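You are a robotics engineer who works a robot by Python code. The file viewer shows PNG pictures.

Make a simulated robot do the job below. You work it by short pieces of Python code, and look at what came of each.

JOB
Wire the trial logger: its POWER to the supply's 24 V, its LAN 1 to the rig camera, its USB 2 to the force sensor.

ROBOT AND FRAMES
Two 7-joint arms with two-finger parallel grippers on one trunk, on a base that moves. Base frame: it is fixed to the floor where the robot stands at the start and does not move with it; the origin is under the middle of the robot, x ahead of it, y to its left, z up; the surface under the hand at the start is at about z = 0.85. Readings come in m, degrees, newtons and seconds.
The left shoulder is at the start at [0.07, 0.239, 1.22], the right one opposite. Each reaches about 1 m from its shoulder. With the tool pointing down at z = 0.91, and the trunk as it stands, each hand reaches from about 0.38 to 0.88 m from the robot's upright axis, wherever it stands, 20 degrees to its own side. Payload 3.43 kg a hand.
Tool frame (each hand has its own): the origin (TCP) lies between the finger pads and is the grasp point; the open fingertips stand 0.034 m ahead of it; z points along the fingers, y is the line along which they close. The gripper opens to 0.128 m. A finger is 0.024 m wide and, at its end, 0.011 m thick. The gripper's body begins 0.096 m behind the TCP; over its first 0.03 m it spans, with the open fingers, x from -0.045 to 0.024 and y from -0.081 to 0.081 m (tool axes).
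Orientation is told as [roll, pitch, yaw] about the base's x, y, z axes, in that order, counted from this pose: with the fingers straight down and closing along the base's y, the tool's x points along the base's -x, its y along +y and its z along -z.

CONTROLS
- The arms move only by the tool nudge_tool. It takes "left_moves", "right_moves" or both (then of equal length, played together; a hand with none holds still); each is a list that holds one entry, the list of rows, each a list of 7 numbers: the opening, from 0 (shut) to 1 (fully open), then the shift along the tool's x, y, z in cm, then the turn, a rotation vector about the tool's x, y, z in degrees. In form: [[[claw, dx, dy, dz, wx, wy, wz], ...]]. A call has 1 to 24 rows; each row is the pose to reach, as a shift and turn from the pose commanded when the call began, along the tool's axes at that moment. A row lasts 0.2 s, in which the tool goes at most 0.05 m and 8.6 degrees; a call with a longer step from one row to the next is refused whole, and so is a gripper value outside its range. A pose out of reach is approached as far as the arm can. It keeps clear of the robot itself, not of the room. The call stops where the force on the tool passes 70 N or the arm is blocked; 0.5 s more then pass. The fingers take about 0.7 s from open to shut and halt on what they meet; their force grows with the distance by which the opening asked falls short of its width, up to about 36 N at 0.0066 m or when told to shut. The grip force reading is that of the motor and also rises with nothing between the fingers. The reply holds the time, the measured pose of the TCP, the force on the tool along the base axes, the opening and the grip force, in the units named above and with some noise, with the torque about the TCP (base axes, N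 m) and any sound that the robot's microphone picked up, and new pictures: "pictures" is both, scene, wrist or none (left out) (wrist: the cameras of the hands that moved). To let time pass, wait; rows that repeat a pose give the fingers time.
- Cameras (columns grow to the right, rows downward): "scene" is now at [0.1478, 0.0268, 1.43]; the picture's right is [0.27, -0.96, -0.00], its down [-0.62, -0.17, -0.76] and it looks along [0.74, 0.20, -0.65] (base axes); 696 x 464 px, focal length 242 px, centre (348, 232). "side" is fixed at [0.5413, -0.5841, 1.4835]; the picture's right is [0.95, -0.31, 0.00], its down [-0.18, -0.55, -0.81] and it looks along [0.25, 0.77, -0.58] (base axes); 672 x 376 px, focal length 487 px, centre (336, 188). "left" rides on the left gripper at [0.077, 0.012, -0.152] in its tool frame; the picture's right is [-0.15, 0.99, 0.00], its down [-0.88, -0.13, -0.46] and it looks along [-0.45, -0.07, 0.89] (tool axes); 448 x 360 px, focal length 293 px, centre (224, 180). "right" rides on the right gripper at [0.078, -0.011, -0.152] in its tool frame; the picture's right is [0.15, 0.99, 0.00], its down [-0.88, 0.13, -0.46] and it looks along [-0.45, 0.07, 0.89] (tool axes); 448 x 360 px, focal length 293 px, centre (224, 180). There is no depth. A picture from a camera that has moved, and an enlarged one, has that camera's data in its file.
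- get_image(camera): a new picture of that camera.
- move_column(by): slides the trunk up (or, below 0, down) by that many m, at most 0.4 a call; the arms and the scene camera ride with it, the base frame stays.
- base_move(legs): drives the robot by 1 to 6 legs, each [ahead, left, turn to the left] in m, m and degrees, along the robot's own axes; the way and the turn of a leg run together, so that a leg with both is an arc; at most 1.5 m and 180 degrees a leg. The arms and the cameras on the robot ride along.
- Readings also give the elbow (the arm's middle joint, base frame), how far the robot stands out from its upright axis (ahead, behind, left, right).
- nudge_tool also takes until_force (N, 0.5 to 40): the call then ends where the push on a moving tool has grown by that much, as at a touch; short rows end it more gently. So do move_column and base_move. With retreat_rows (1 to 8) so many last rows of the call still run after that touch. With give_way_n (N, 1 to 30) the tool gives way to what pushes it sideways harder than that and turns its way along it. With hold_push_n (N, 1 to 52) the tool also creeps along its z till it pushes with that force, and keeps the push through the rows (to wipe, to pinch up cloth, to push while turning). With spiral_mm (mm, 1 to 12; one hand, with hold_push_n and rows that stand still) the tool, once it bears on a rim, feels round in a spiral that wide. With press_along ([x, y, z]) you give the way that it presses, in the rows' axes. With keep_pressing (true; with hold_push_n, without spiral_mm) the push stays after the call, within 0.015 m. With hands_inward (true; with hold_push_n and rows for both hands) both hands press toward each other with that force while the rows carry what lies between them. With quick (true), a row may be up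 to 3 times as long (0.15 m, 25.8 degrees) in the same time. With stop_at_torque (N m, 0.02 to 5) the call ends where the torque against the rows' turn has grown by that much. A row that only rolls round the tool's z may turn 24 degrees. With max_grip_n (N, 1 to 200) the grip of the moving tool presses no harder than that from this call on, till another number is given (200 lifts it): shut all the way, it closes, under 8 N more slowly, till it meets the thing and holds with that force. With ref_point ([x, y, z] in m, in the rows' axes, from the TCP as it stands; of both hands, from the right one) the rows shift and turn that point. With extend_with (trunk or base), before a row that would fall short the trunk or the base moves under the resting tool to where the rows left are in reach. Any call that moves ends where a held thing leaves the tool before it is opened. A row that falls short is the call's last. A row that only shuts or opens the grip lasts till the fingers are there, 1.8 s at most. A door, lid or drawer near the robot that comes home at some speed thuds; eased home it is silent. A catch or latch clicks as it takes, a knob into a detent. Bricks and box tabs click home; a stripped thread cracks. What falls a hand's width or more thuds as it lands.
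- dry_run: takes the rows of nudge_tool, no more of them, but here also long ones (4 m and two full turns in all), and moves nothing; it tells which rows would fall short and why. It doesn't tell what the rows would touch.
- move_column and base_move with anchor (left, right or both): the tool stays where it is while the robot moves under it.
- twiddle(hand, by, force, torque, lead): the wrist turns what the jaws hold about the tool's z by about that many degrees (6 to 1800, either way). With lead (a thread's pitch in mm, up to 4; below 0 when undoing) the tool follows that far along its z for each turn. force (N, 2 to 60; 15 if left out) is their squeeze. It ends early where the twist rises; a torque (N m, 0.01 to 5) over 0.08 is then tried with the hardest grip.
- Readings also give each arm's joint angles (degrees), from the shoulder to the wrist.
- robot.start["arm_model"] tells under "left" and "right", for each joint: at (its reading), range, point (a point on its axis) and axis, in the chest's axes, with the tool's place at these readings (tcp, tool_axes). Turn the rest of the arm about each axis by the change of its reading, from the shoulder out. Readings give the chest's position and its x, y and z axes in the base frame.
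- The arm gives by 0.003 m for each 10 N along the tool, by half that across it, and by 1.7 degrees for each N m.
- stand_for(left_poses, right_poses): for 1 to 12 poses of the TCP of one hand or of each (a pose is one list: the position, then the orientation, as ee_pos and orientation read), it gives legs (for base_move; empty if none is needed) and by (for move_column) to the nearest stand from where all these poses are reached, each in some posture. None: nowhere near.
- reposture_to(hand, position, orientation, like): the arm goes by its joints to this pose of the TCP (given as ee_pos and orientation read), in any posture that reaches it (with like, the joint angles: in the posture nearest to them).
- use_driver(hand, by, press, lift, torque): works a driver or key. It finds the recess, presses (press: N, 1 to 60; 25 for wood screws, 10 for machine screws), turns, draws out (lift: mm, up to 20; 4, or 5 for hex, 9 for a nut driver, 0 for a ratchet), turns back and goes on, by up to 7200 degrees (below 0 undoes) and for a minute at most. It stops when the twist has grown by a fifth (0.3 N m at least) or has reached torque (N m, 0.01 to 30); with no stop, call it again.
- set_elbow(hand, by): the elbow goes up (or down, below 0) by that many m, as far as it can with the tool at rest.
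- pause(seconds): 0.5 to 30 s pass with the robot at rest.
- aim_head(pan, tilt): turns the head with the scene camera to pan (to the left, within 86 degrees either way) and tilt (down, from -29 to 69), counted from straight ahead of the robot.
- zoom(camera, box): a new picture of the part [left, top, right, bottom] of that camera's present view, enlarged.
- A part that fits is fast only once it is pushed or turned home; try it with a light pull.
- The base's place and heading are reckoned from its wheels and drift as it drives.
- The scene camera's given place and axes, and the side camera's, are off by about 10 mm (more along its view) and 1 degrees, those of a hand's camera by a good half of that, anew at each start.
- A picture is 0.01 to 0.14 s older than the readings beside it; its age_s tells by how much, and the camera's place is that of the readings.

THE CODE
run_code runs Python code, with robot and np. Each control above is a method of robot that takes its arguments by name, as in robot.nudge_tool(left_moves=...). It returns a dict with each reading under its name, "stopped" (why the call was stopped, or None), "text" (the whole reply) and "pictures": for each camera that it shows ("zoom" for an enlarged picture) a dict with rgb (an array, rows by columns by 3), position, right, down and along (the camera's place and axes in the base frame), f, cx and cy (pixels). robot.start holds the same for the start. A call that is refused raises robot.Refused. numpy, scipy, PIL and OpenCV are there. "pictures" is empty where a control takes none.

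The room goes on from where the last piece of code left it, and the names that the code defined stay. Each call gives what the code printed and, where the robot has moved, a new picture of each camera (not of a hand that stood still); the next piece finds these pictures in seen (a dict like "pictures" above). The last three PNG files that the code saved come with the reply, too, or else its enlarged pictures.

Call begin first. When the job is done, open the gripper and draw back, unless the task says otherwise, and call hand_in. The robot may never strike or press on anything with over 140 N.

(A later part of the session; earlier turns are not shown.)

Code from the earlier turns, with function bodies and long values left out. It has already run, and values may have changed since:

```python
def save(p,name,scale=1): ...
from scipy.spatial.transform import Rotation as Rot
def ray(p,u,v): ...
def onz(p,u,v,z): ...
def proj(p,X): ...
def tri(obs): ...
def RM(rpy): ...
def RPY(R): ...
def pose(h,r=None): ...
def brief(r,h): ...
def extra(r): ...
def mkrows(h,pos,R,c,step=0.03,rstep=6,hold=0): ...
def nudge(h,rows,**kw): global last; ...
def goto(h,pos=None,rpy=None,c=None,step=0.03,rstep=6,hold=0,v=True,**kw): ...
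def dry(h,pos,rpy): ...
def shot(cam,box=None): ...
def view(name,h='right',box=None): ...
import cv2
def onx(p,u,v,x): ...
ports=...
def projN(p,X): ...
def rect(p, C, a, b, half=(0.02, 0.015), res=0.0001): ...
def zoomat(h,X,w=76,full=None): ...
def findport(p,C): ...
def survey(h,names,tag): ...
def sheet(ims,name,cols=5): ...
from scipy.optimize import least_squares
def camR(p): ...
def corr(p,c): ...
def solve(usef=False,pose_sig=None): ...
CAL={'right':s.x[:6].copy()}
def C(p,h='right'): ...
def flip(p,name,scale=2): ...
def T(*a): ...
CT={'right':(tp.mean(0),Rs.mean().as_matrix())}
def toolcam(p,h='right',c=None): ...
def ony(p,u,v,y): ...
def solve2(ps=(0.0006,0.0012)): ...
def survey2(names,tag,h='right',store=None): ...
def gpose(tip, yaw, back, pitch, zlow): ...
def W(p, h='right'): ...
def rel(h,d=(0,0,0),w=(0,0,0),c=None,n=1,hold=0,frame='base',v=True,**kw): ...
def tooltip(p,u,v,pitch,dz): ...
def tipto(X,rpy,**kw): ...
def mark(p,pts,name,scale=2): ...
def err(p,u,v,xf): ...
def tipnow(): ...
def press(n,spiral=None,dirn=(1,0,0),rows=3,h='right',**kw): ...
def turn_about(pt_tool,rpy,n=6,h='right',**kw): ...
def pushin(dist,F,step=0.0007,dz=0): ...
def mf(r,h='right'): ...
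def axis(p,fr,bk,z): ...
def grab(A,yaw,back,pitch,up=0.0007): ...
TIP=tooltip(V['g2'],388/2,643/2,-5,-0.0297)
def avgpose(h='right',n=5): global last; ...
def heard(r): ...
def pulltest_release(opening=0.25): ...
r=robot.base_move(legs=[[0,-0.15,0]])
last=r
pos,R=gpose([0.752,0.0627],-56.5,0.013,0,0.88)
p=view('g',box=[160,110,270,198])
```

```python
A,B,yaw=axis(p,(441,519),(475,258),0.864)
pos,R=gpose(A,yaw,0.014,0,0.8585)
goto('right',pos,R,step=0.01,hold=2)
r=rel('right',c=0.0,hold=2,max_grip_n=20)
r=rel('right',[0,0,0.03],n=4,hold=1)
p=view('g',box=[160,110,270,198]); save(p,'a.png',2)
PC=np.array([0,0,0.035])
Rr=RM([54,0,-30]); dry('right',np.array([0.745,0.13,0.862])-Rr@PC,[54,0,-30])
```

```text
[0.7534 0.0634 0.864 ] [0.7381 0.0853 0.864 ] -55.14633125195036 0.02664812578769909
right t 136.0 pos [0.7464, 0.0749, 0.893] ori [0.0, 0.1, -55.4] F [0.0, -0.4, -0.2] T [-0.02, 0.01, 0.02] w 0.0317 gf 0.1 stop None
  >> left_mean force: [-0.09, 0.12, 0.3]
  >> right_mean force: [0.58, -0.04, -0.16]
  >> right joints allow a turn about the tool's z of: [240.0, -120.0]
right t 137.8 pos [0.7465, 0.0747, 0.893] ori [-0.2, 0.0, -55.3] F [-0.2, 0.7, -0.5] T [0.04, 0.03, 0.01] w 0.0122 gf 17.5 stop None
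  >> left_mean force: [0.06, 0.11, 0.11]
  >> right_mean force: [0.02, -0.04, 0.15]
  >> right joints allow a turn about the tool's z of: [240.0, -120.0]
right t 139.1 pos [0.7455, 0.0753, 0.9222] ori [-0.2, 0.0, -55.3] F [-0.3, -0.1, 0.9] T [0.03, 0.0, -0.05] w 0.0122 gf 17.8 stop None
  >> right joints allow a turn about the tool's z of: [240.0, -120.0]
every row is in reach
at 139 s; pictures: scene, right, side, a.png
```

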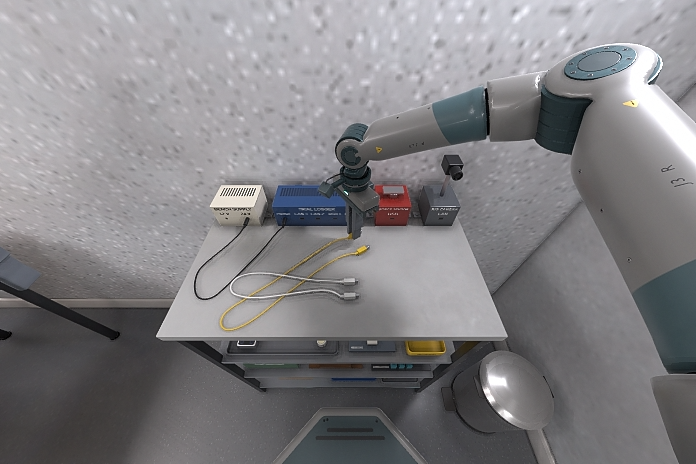

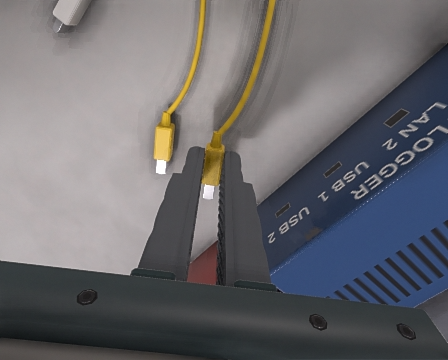

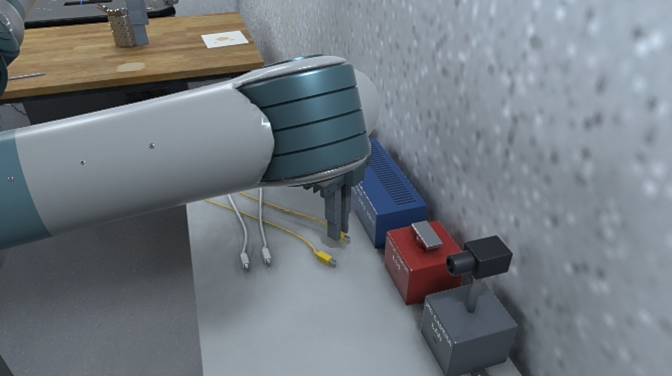

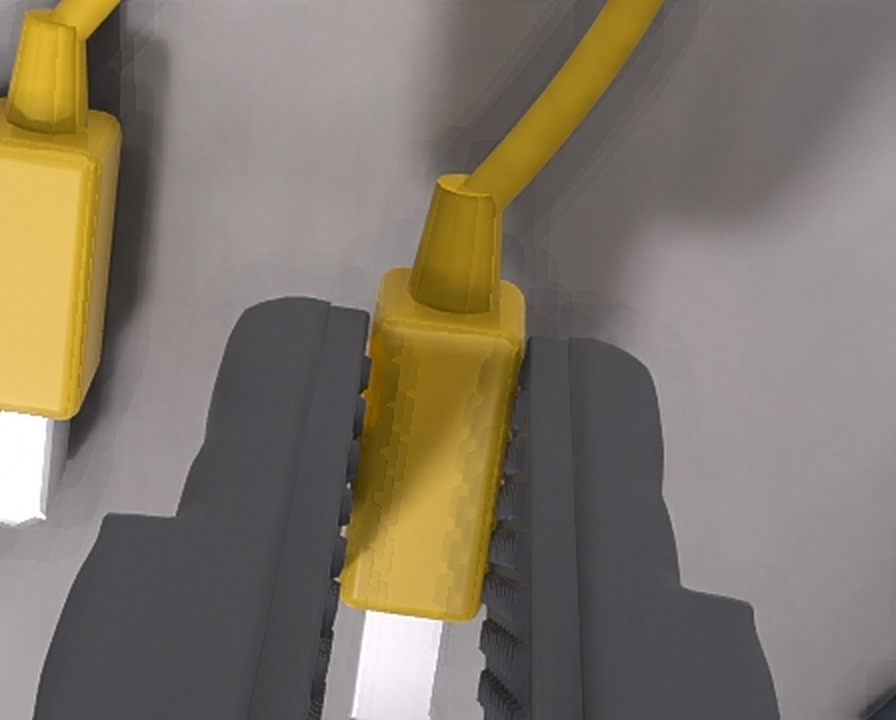

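```python
def ptto(X,rpy,pt,**kw):
    R=RM(rpy); return goto('right',np.array(X)-R@pt,R,**kw)
ptto([0.74,0.12,0.90],[27,0,-42],PC,step=0.015,rstep=5,v=False)
r=ptto([0.74,0.13,0.885],[54,0,-30],PC,step=0.015,rstep=5,hold=2); print(r['right_elbow'],r['right_joint angles'])
save(shot('scene',[290,190,440,290]),'a.png',1.3)
```

```text
right t 143.3 pos [0.7275, 0.1045, 0.904] ori [53.8, -0.3, -29.8] F [-0.8, -0.9, -0.9] T [0.01, 0.01, -0.01] w 0.0122 gf 17.6 stop None
  >> left_mean force: [0.2, 0.14, -0.02]
  >> right_mean force: [0.18, 0.44, 0.43]
  >> right joints allow a turn about the tool's z of: [290.0, -150.0]
[0.5708, -0.3754, 1.158] [82.5, 34.6, -108.7, 115.9, -151.5, 29.0, -33.4]
at 143 s; pictures: scene, right, side, a.png
```

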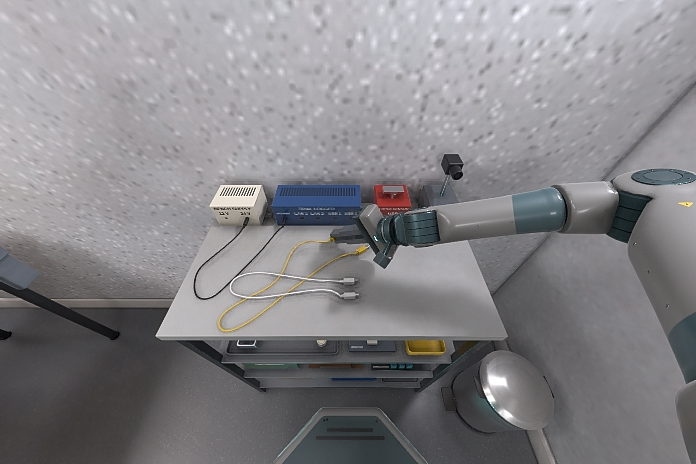

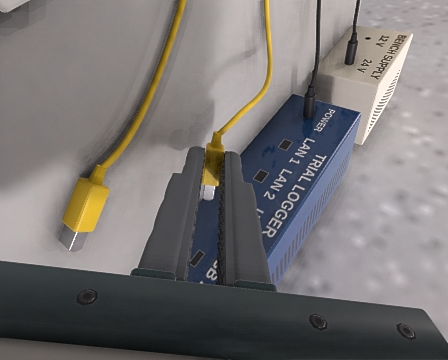

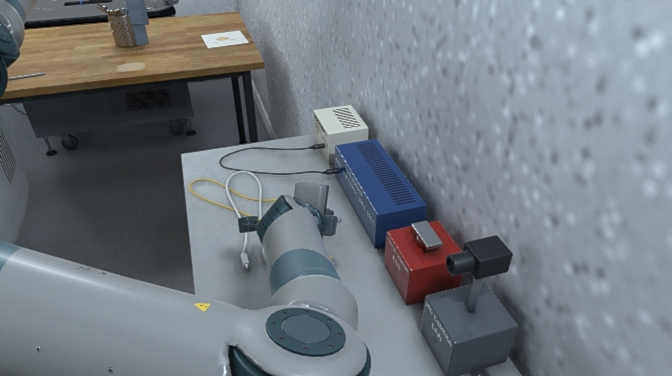

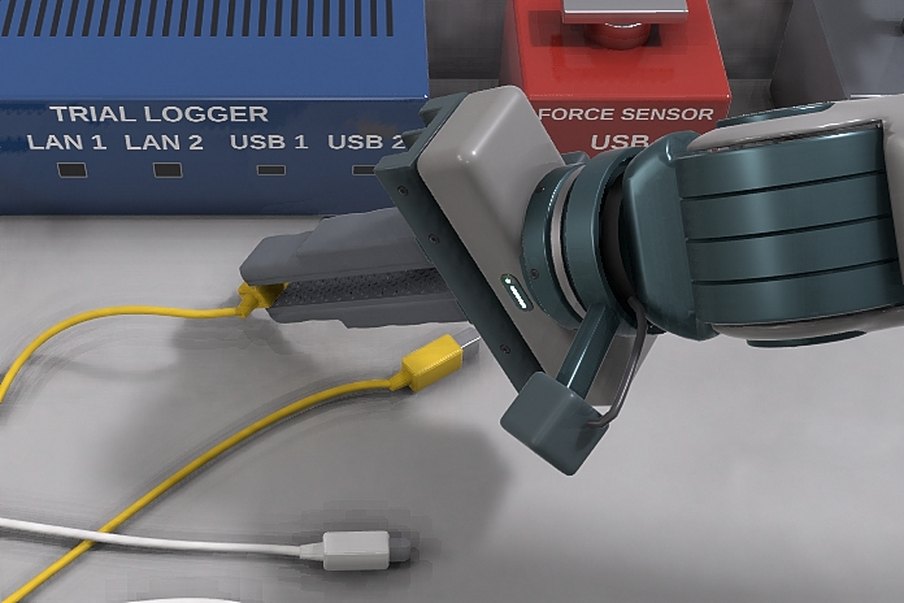

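```python
rel('right',[0,0,-0.019],n=4,until_force=2,v=False)
r=rel('right',[0,0,-0.012],n=16,until_force=2)
t,R=pose('right'); print(t+R@PC, t+R@[0,-0.0063,0.043], t+R@[0,-0.017,0.034])
p=view('g',box=[160,110,270,198]); save(p,'a.png',2)
save(shot('scene',[275,205,391,282]),'b.png',1.3)
```

```text
right t 146.2 pos [0.7257, 0.1032, 0.8836] ori [53.8, -0.2, -29.9] F [-0.8, 0.5, 0.4] T [0.06, -0.01, -0.03] w 0.0122 gf 17.7 stop stopped in row 6 (right hand): the force on the tool changed by as much as was asked; the commanded pose now lies on the row's line, as far along as the tool got
  >> right joints allow a turn about the tool's z of: [290.0, -150.0]
  >> stopped in row 6 (right hand): the force on the tool changed by as much as was asked; the commanded pose now lies on the row's line, as far along as the tool got
[0.7398 0.1276 0.8629] [0.7412 0.13   0.8531] [0.7345 0.1182 0.8498]
at 146 s; pictures: scene, right, side, a.png, b.png
```

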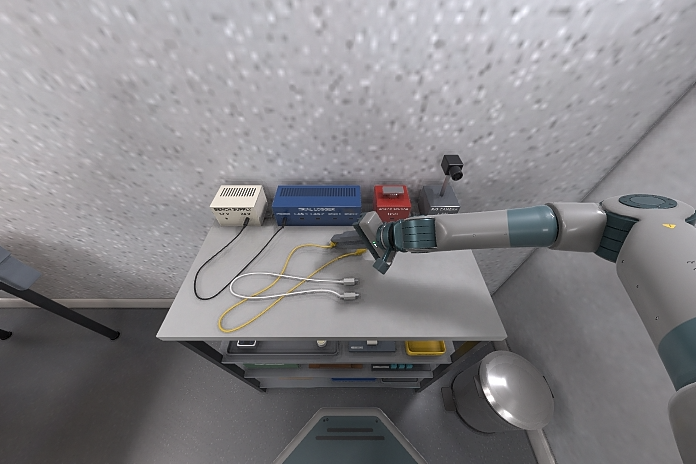

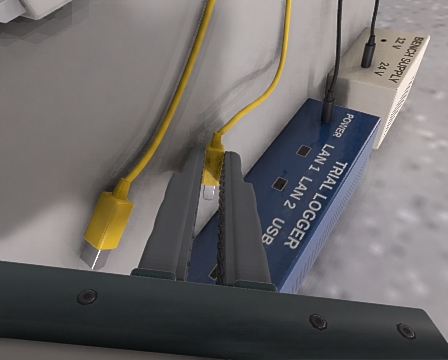

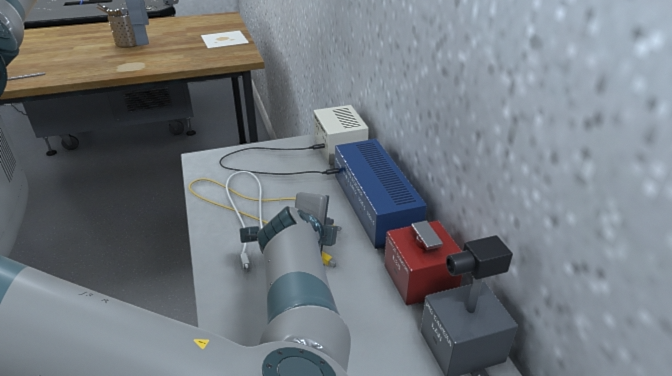

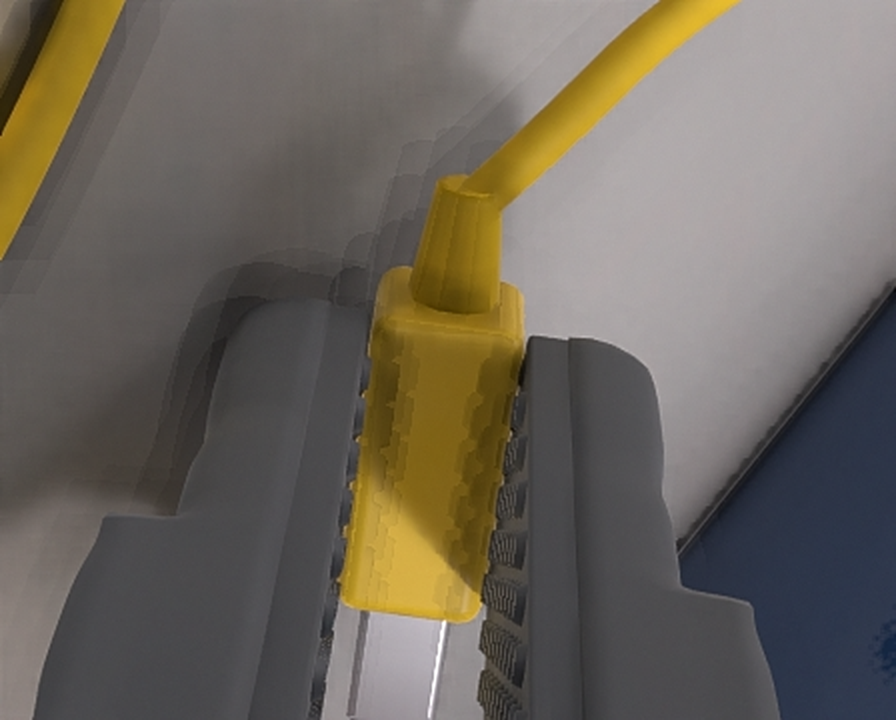

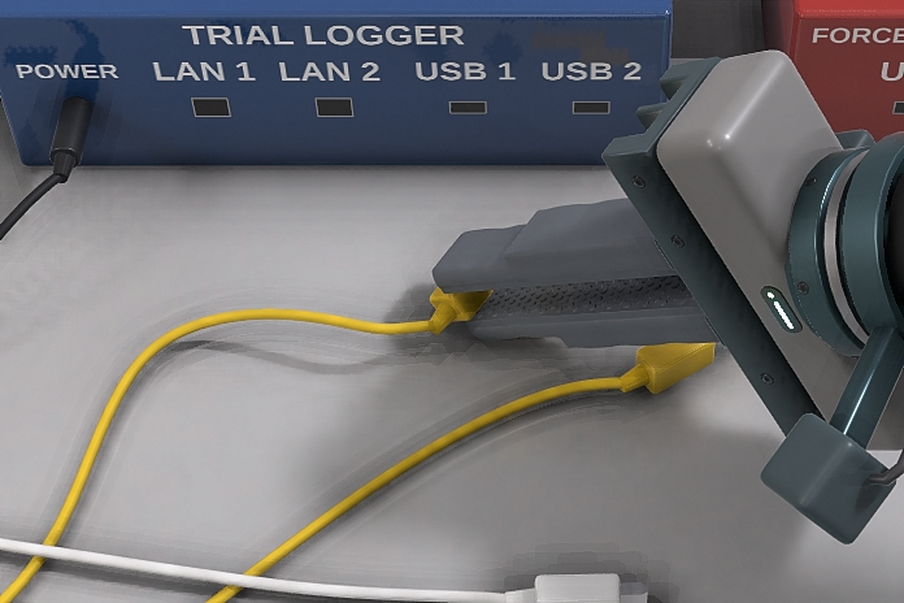

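```python
rel('right',[0,0,0.0012],v=False)
r=rel('right',c=0.0145/0.128,hold=2)
p=view('g',box=[160,110,270,198]); save(p,'a.png',2)
d=np.array([-0.5,-0.866,0])
r=rel('right',d*0.008,n=4,hold=1)
p=view('g',box=[160,110,270,198]); save(p,'b.png',2)
```

```text
right t 147.7 pos [0.7262, 0.1038, 0.8857] ori [53.9, -0.3, -29.9] F [0.5, 0.1, -0.1] T [0.0, -0.02, 0.0] w 0.0142 gf 0.1 stop None
  >> left_mean force: [0.14, 0.4, 0.16]
  >> right_mean force: [0.89, 0.82, 2.26]
  >> right joints allow a turn about the tool's z of: [290.0, -150.0]
right t 148.8 pos [0.7238, 0.0961, 0.8857] ori [53.9, -0.3, -29.8] F [0.1, -0.4, 0.4] T [-0.01, 0.01, 0.01] w 0.0142 gf 0.1 stop None
  >> right joints allow a turn about the tool's z of: [300.0, -150.0]
at 149 s; pictures: scene, right, side, a.png, b.png
```

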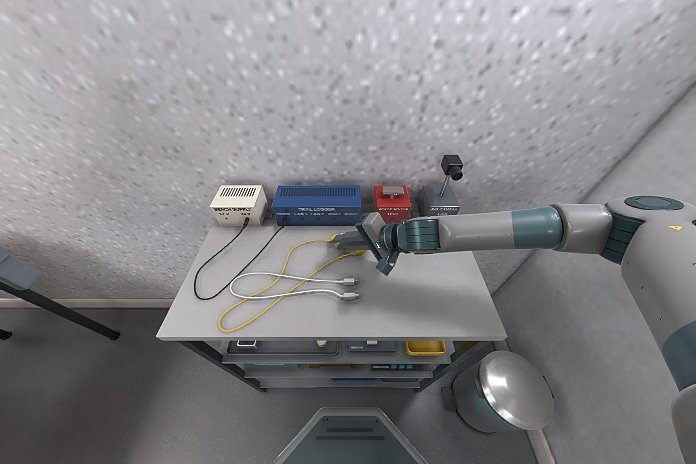

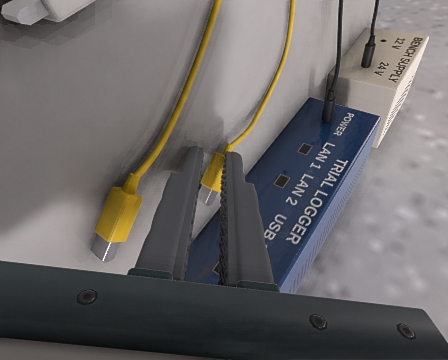

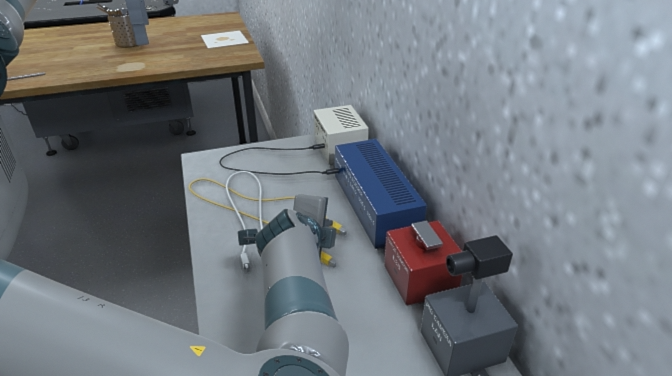

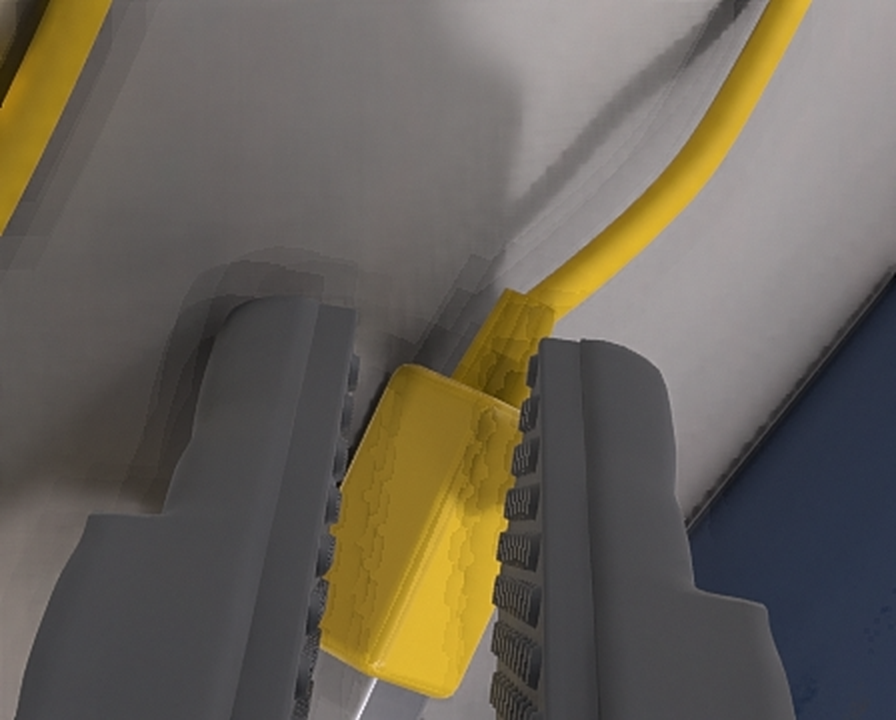

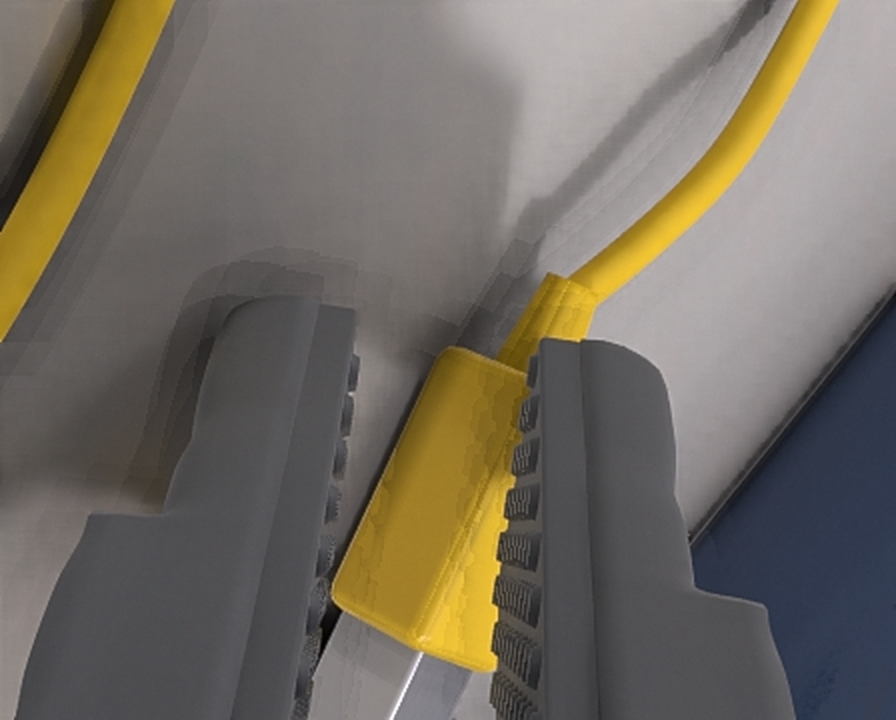

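```python
r=rel('right',d*0.02+[0,0,0.04],n=4,v=False)
pos,R=gpose([0.755,0.115],-55,0.013,0,0.885)
goto('right',pos+[0,0,0.02],R,c=0.25,v=False)
goto('right',pos,R,c=0.25,hold=2)
p=view('g',box=[160,110,270,198]); save(p,'a.png',2)
save(shot('side',[260,190,372,273]),'b.png',1.3)
```

```text
right t 153.7 pos [0.746, 0.1263, 0.919] ori [-0.1, 0.0, -55.0] F [0.9, 0.5, 0.1] T [0.0, 0.0, 0.04] w 0.0324 gf 0.1 stop None
  >> left_mean force: [0.26, 0.02, -0.36]
  >> right_mean force: [-0.14, 0.32, -0.06]
  >> right joints allow a turn about the tool's z of: [240.0, -120.0]
at 154 s; pictures: scene, right, side, a.png, b.png
```

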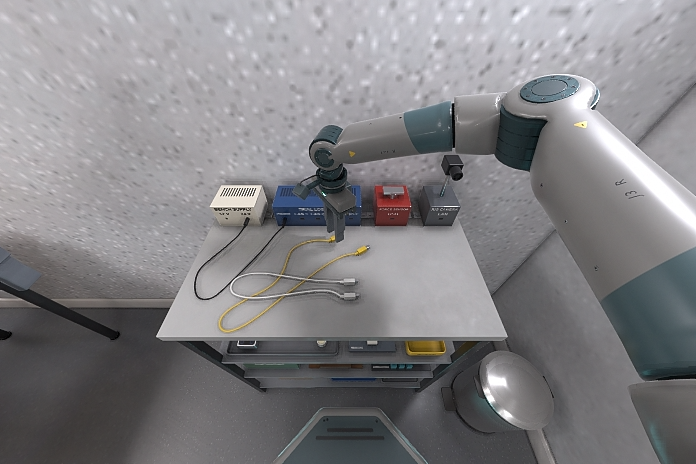

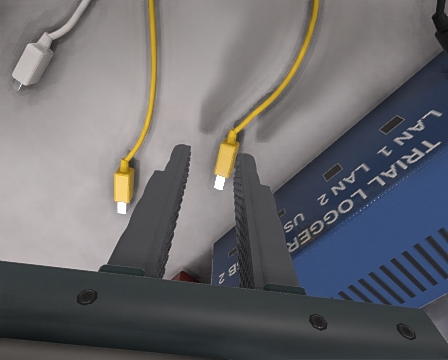

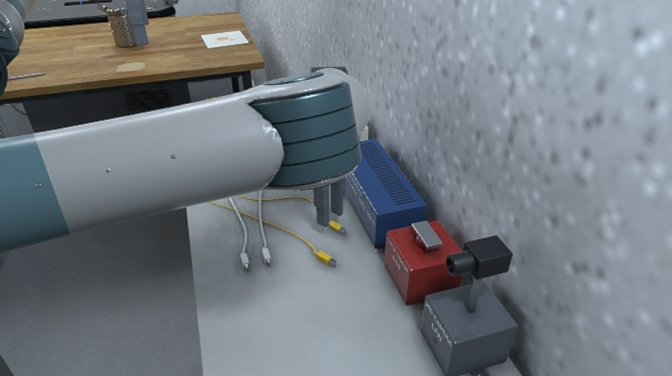

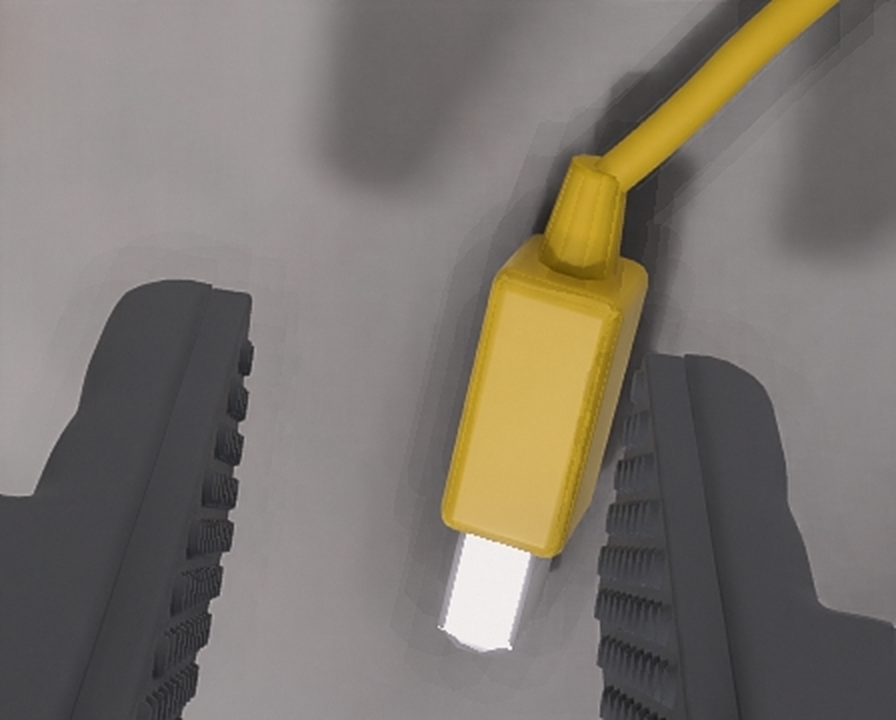

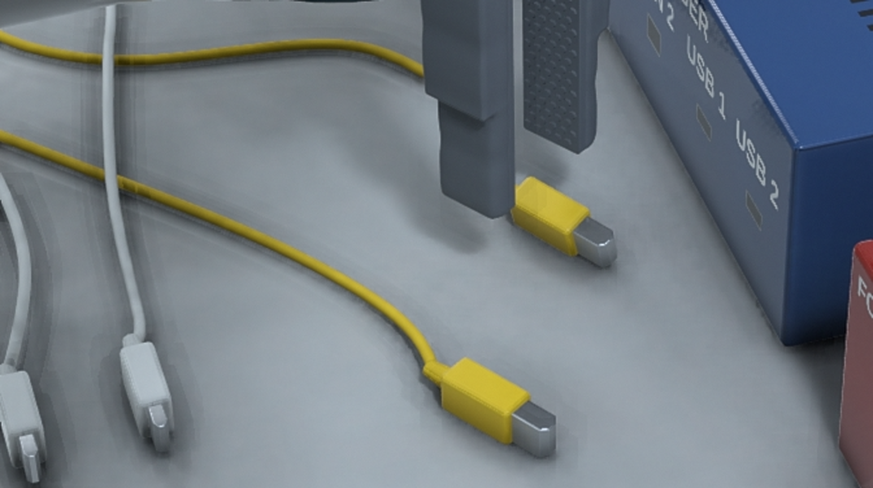

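```python
Y1=axis(p,(500,542),(557,290),0.864)
goto('right',[0.70,0.08,1.0],[0,0,-40],v=False)
goto('right',[0.60,-0.20,1.05],[0,0,0],c=0.3,v=False)
CAL['left']=np.zeros(6)
OL=[]; ims=[]; LP=[]
def surveyL(names,tag):
    full=shot('left'); full['tcp']=pose('left'); LP.append(full); ims=[]
    for n in names:
        p=zoomat('left',ports[n],full=full)
        if p is None: continue
        f,im=findport(p,ports[n]); ims.append(cv2.resize(im,(200,150)))
        if f and 11.8<f[1]<14.8: OL.append((tag,n,p,proj(p,f[0]))); print(tag,n,f)
        else: print(tag,n,'none',f)
    return ims
goto('left',[0.62,0.30,1.05],[0,-10,0],v=False)
for tag,pos,rpy in [('a',[0.72,0.16,0.97],[0,-35,0]),('b',[0.75,0.13,0.97],[0,-5,0]),('c',[0.72,0.20,0.97],[0,-20,-35]),('d',[0.72,0.12,0.97],[0,-25,25])]:
    r=goto('left',pos,rpy,c=1.0,hold=2,v=False); brief(r,'left'); ims+=surveyL(['LAN1','LAN2','USB1','USB2','FS'],tag)
sheet(ims,'a.png',5)
la=shot('left',[95,140,170,200]); save(la,'b.png',2)
lb=shot('left',[295,115,370,175]); save(lb,'c.png',2)
```

```text
[0.7636 0.1163 0.864 ] [0.7493 0.139  0.864 ] -57.753885953810276 0.026886693386126433
left t 163.4 pos [0.6776, 0.2214, 1.0062] ori [0.0, -24.6, 0.2] F [-0.2, -0.2, 0.7] T [0.01, -0.04, 0.0] w 0.128 gf 0.1 stop None
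a LAN1 (array([0.8099, 0.2347, 0.8895]), 13.3, 9.3)
a LAN2 (array([0.8102, 0.1875, 0.8893]), 13.3, 9.3)
a USB1 (array([0.8104, 0.1364, 0.8892]), 13.4, 5.9)
a USB2 none None
a FS (array([ 0.8117, -0.0336,  0.888 ]), 13.4, 6.0)
left t 163.8 pos [0.679, 0.2206, 1.0043] ori [-0.1, -24.6, 0.0] F [-0.3, -0.7, 0.8] T [-0.02, 0.0, -0.02] w 0.128 gf 0.0 stop None
b LAN1 (array([0.8099, 0.2343, 0.8863]), 13.3, 9.3)
b LAN2 (array([0.8102, 0.1869, 0.8859]), 13.4, 9.3)
b USB1 (array([0.8104, 0.1356, 0.8855]), 13.7, 6.2)
b USB2 none None
b FS (array([ 0.8117, -0.0353,  0.8838]), 13.5, 6.0)
left t 165.4 pos [0.7166, 0.204, 0.9748] ori [-0.2, -20.1, -32.3] F [-0.2, 0.0, -0.5] T [0.0, 0.0, 0.02] w 0.128 gf 0.1 stop None
c LAN1 (array([0.8099, 0.2332, 0.8896]), 13.2, 9.3)
c LAN2 (array([0.8102, 0.1865, 0.8897]), 13.1, 9.1)
c USB1 (array([0.8104, 0.1359, 0.8898]), 13.3, 6.0)
c USB2 (array([0.8107, 0.0891, 0.8897]), 13.3, 5.9)
c FS (array([ 0.8117, -0.0328,  0.8895]), 13.5, 5.8)
left t 166.2 pos [0.7166, 0.2049, 0.9743] ori [-0.2, -20.2, -31.3] F [0.4, 0.4, 0.2] T [0.05, -0.02, -0.03] w 0.128 gf 0.0 stop None
d LAN1 (array([0.8099, 0.2347, 0.891 ]), 13.3, 9.3)
d LAN2 (array([0.8102, 0.188 , 0.8911]), 13.2, 9.2)
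d USB1 (array([0.8104, 0.1374, 0.8911]), 13.4, 6.0)
d USB2 (array([0.8107, 0.0907, 0.8909]), 13.4, 5.9)
d FS (array([ 0.8117, -0.0312,  0.8906]), 13.2, 5.7)
at 166 s; pictures: scene, right, left, side, a.png, b.png, c.png
```

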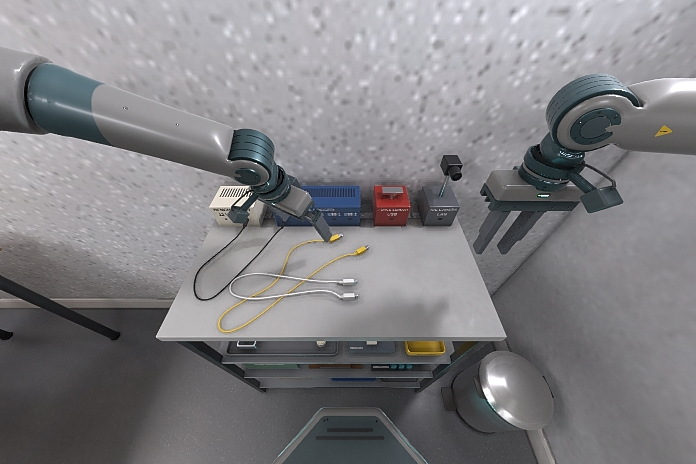

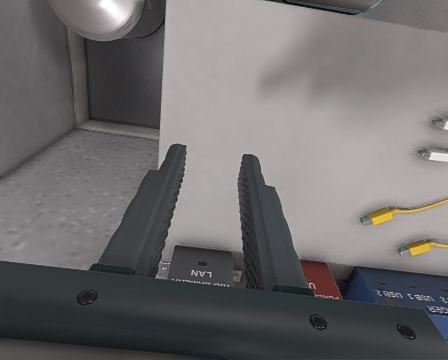

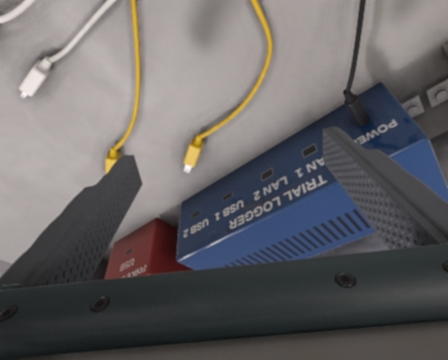

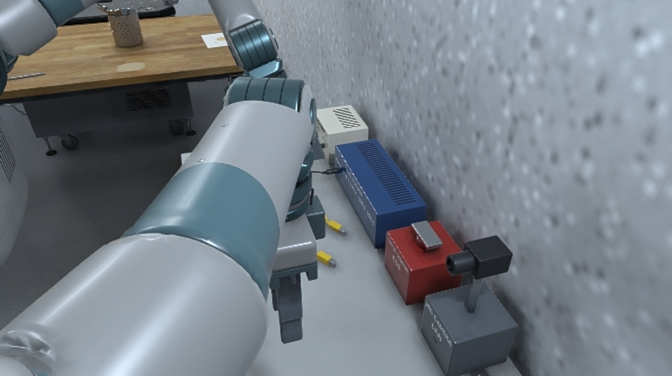

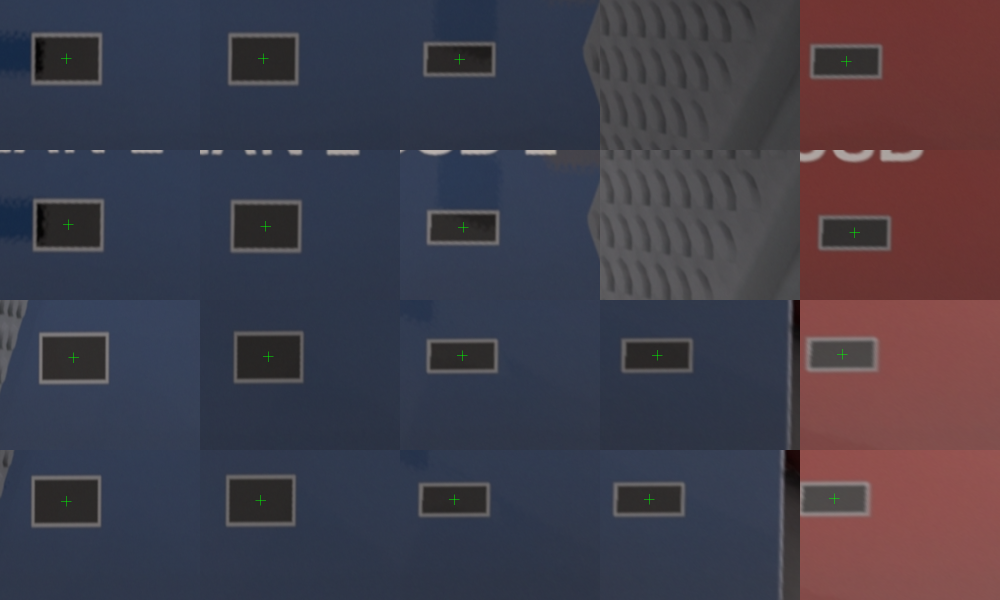

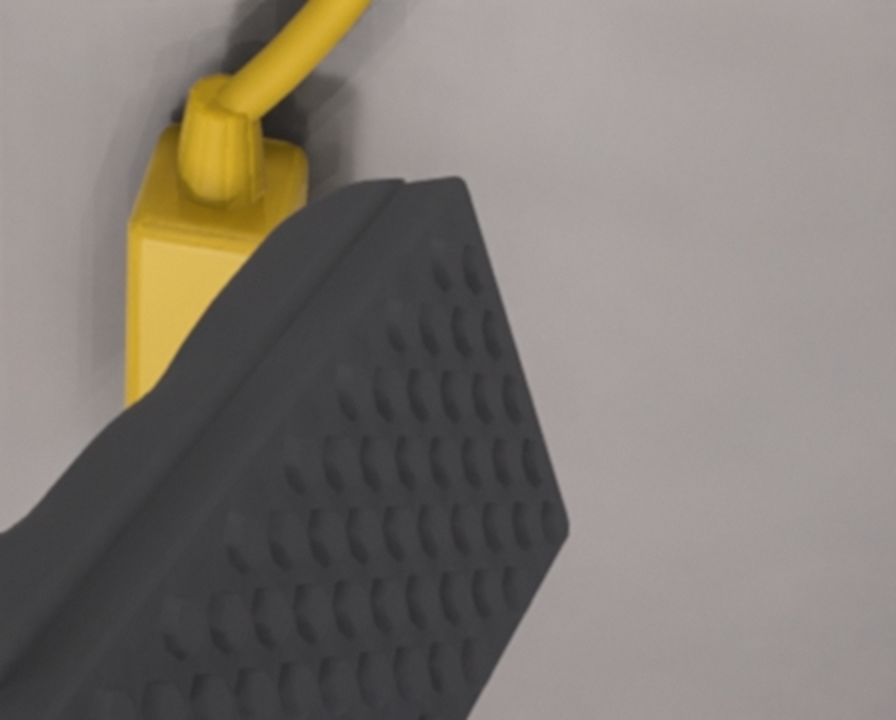

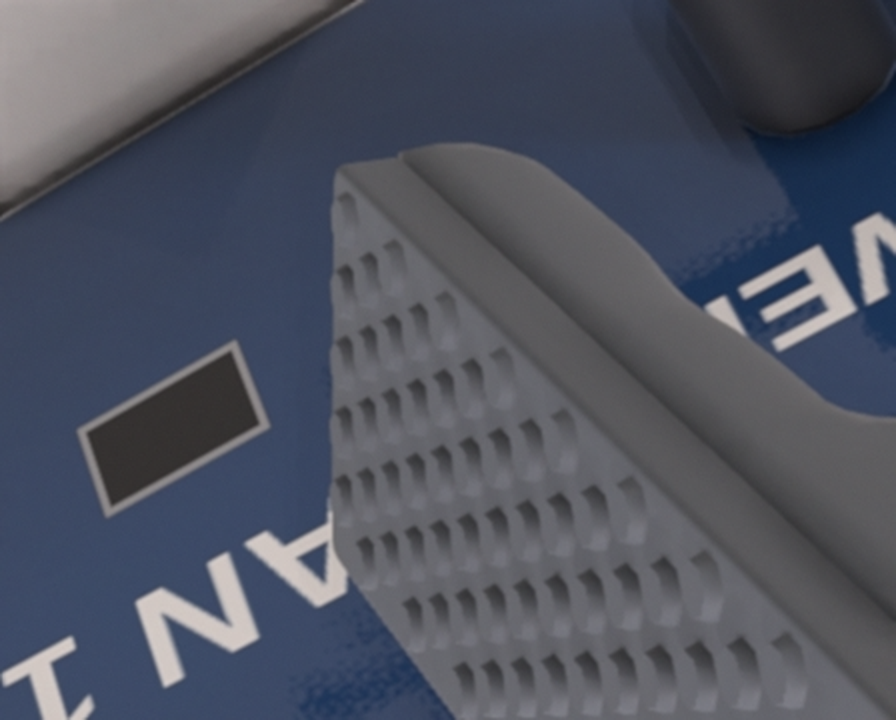

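```python
print(last['text'])
dry('left',[0.75,0.13,0.97],[0,-5,0])
dry('left',[0.77,0.105,0.90],[0,0,-58])
```

```text
t: 166.2
left_ee_pos: [0.7166, 0.2049, 0.9743]
left_orientation: [-0.2, -20.2, -31.3]
left_force: [0.4, 0.4, 0.2]
left_ft_torque: [0.05, -0.02, -0.03]
left_grip_width: 0.128
left_gripper_force: 0.0
left_joint angles: [-66.4, 146.7, 55.0, 119.6, 78.5, -49.5, 57.6]
left_elbow: [0.5482, 0.534, 1.3512]
left hand out of reach, approached as far as the arm can: row 1 (row 1: joint 1, 2 at its end (1 is at the shoulder); short by 0.008 m and 5.0 degrees)
right_ee_pos: [0.5991, -0.2004, 1.05]
right_orientation: [0.2, 0.1, 0.0]
right_force: [-1.0, -0.2, 0.4]
right_ft_torque: [0.0, 0.0, 0.01]
right_grip_width: 0.0381
right_gripper_force: 0.0
right_joint angles: [114.1, 57.2, -107.5, 128.5, -78.0, 84.4, -110.9]
right_elbow: [0.4454, -0.5009, 1.3131]
left joints allow a turn about the tool's z of: [230.0, -110.0]
trunk travel left (down, up): [-0.697, 0.243]
robot x, y, heading: [0.1311, 0.079, 0.1]
stands out: [0.643, 0.299, 0.534, 0.659]
chest position: [0.1364, 0.0773, 1.2167]
chest axes: [[1.0, 0.0061, -0.0038], [-0.0061, 1.0, 0.0006], [0.0038, -0.0006, 1.0]]
head pan, tilt: [-0.1, 47.9]
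left hand would fall short: row 1, 2, 3, 4, 5 (row 1: joint 1, 2 at its end (1 is at the shoulder); short by 0.017 m and 7.0 degrees; another posture of the arm reaches the last pose; with extend_with the robot looks for a place from which the rows are in reach)
left hand would fall short: row 1, 2, 3, 4, 5 (row 1: joint 1, 2 at its end (1 is at the shoulder); short by 0.027 m and 6.0 degrees; another posture of the arm reaches the last pose; with extend_with the robot looks for a place from which the rows are in reach)
at 166 s; pictures: scene, side
```

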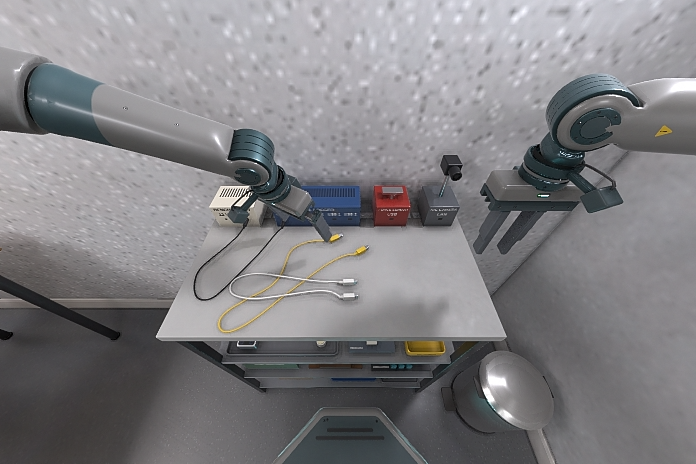

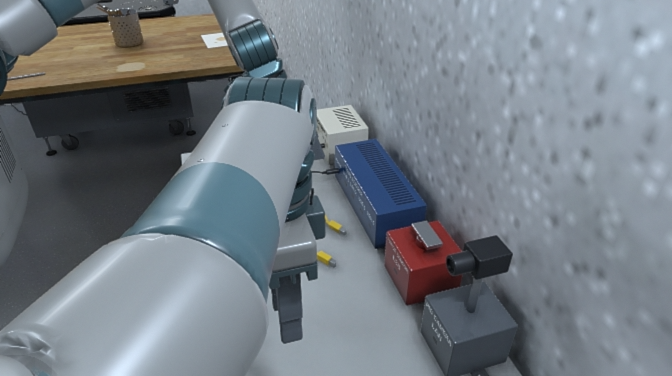

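```python
goto('left',[0.52,0.42,1.20],[0,0,0],c=0.5)
print(last['left_joint angles'])
r=robot.reposture_to(hand='left',position=[0.56,0.36,1.20],orientation=[0,0,0],like=[111.6,40,-90,115,-68,96,-99]); last=r; print(r['text'])
```

```text
left t 169.7 pos [0.5194, 0.4192, 1.1992] ori [-0.2, -0.1, -0.1] F [-0.3, 0.6, 0.1] T [0.03, -0.02, -0.01] w 0.0637 gf 0.1 stop None
  >> left joints allow a turn about the tool's z of: [240.0, -140.0]
[-26.0, 117.1, 53.7, 128.9, 124.1, -92.2, 57.3]
t: 177.1
left_ee_pos: [0.5609, 0.3591, 1.1996]
left_orientation: [0.2, -0.1, 0.1]
left_force: [0.2, -0.4, -0.3]
left_ft_torque: [0.0, 0.04, -0.02]
left_grip_width: 0.0637
left_gripper_force: 0.0
left_joint angles: [117.9, 56.5, -85.3, 125.0, -60.9, 103.4, -107.7]
left_elbow: [0.4293, 0.6576, 1.3455]
right_ee_pos: [0.5983, -0.1995, 1.0508]
right_orientation: [0.2, 0.1, 0.1]
right_force: [0.0, 0.4, 0.1]
right_ft_torque: [-0.01, 0.02, 0.02]
right_grip_width: 0.0381
right_gripper_force: 0.1
right_joint angles: [113.4, 57.3, -106.9, 128.4, -78.2, 84.7, -110.9]
right_elbow: [0.4475, -0.5021, 1.3128]
trunk travel left (down, up): [-0.697, 0.243]
robot x, y, heading: [0.1311, 0.079, 0.1]
stands out: [0.517, 0.299, 0.65, 0.658]
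chest position: [0.1362, 0.0779, 1.2185]
chest axes: [[1.0, 0.0061, -0.0032], [-0.0061, 1.0, 0.0], [0.0032, 0.0, 1.0]]
head pan, tilt: [-0.1, 47.9]
at 177 s; pictures: scene, left, side
```

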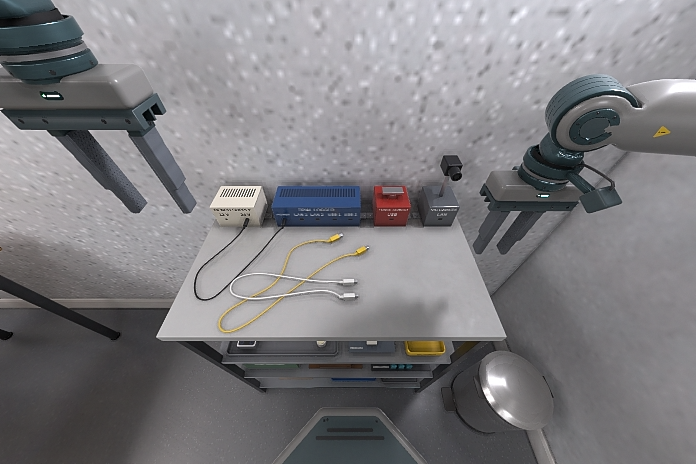

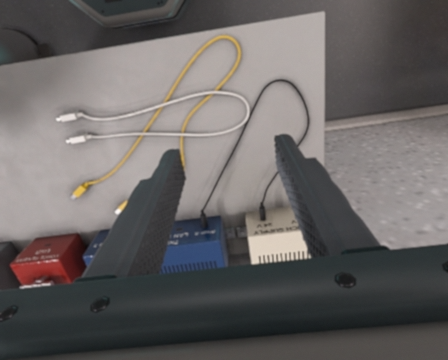

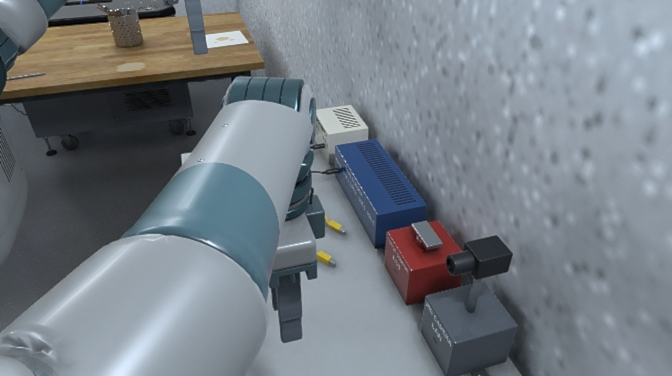

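```python
OL=[o for o in OL if o[0] in('a','c')]
ims=[]
goto('left',[0.66,0.22,1.05],[0,-10,0],v=False)
for tag,pos,rpy in [('e',[0.72,0.16,0.97],[0,-35,0]),('f',[0.75,0.13,0.97],[0,-5,0]),('g',[0.72,0.12,0.97],[0,-25,25]),('h',[0.73,0.12,0.97],[0,-10,-45])]:
    r=goto('left',pos,rpy,c=1.0,hold=2,v=False); brief(r,'left'); print([l for l in r['text'].split('\n') if 'reach' in l]); ims+=surveyL(['LAN1','LAN2','USB1','USB2','FS'],tag)
tp=np.array([p['tcp'][1].T@(p['position']-p['tcp'][0]) for p in LP]); Rs=Rot.from_matrix(np.array([p['tcp'][1].T@camR(p) for p in LP]))
CT['left']=(tp.mean(0),Rs.mean().as_matrix()); print(CT['left'],tp.std(0))
FTL=[(la,463,177,1,-1),(la,570,530,-1,-1),(lb,338,167,1,1),(lb,333,548,-1,1)]
tags=sorted(set(o[0] for o in OL))
def res(x):
    c=x[:6]; sh=x[6:9]; D=x[9:].reshape(-1,6); out=[]
    for tag,n,p,uv in OL:
        q=corr(corr(p,c),D[tags.index(tag)]); X=ports[n]+sh
        out+=list((proj(q,X)-uv)/p['f']*np.linalg.norm(X-q['position'])/0.0003)
    for p,u,v,sx,sy in FTL:
        q=toolcam(p,'left',c=c); X=np.array([sx*0.0119,sy*0.0647,0.034]); out+=list((proj(q,X)-[u/2,v/2])/p['f']*0.2/0.0004)
    out+=list(c[:3]/0.005)+list(c[3:6]/0.01)+list(sh/[0.002,0.003,0.001])+list((D/np.array([0.0006]*3+[0.0012]*3)).ravel())
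    return np.array(out)
s3=least_squares(res,np.zeros(9+6*len(tags)),x_scale=0.001); print(s3.x[:9],np.sqrt(np.mean(s3.fun**2))); print(s3.x[9:].reshape(-1,6)*1000)
CAL['left']=s3.x[:6].copy()
```

```text
left t 181.6 pos [0.7186, 0.1588, 0.9703] ori [-0.4, -34.8, 0.1] F [0.1, 0.4, -0.8] T [-0.01, -0.05, 0.03] w 0.1276 gf 0.0 stop None
[]
e LAN1 (array([0.8099, 0.2339, 0.8871]), 13.2, 9.1)
e LAN2 (array([0.8102, 0.1865, 0.887 ]), 13.1, 9.0)
e USB1 (array([0.8104, 0.1352, 0.8867]), 13.4, 5.9)
e USB2 (array([0.8107, 0.0881, 0.8864]), 13.5, 5.9)
e FS (array([ 0.8117, -0.035 ,  0.8855]), 13.7, 6.2)
left t 183.3 pos [0.7515, 0.13, 0.9697] ori [0.1, -4.9, 0.0] F [0.5, -0.6, 0.1] T [0.01, 0.01, 0.0] w 0.1276 gf 0.0 stop None
[]
f LAN1 none None
f LAN2 (array([0.8102, 0.1845, 0.8874]), 13.5, 9.7)
f USB1 (array([0.8104, 0.1336, 0.8872]), 13.4, 5.9)
f USB2 (array([0.8107, 0.0866, 0.8868]), 13.3, 5.8)
f FS none (array([ 0.8117, -0.0386,  0.8856]), 8.7, 6.0)
left t 185.1 pos [0.7187, 0.1199, 0.9684] ori [-0.2, -25.4, 25.1] F [0.6, 2.0, -0.2] T [0.03, 0.01, 0.04] w 0.1276 gf 0.0 stop None
[]
g LAN1 (array([0.8099, 0.2338, 0.8887]), 13.5, 9.4)
g LAN2 (array([0.8102, 0.1862, 0.8883]), 13.7, 9.6)
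g USB1 (array([0.8104, 0.1347, 0.8879]), 13.4, 5.9)
g USB2 (array([0.8107, 0.0872, 0.8874]), 13.5, 5.9)
left t 187.9 pos [0.7325, 0.1211, 0.9723] ori [-0.2, -9.8, -44.9] F [0.5, -0.6, 0.5] T [-0.01, 0.02, -0.01] w 0.1276 gf 0.1 stop None
[]
h LAN1 (array([0.8099, 0.2315, 0.8935]), 13.0, 9.1)
h LAN2 (array([0.8102, 0.1854, 0.8936]), 13.0, 9.3)
h USB1 (array([0.8104, 0.1354, 0.8938]), 13.1, 5.9)
h USB2 (array([0.8107, 0.0893, 0.8937]), 13.1, 5.8)
h FS (array([ 0.8117, -0.031 ,  0.8934]), 12.9, 5.5)
(array([ 0.0775,  0.0115, -0.1519]), array([[-0.1462, -0.8806, -0.4508],
       [ 0.9893, -0.1303, -0.0662],
       [-0.0005, -0.4556,  0.8902]])) [0.0011 0.0006 0.001 ]
[-0.0022  0.0019 -0.0017  0.0071 -0.0053 -0.0029  0.001   0.0026  0.0002] 0.4173690033791846
[[-0.2455 -0.3477  0.1276  0.5253 -0.2052  0.2787]
 [ 0.3267  0.1377 -0.0657 -0.0459  0.3893  0.2353]
 [-0.1188  0.7309 -0.0175 -0.8856 -0.223  -0.2109]
 [ 0.7107  0.4807 -0.3503 -0.5326  0.8046  0.0472]
 [-0.0358 -0.7458  0.2005  0.9007 -0.1203  0.0049]
 [-0.7187 -0.1454  0.3081  0.1133 -0.8092 -0.1812]]
at 188 s; pictures: scene, left, side, 361_zoom.png, 362_zoom.png, 363_zoom.png
```

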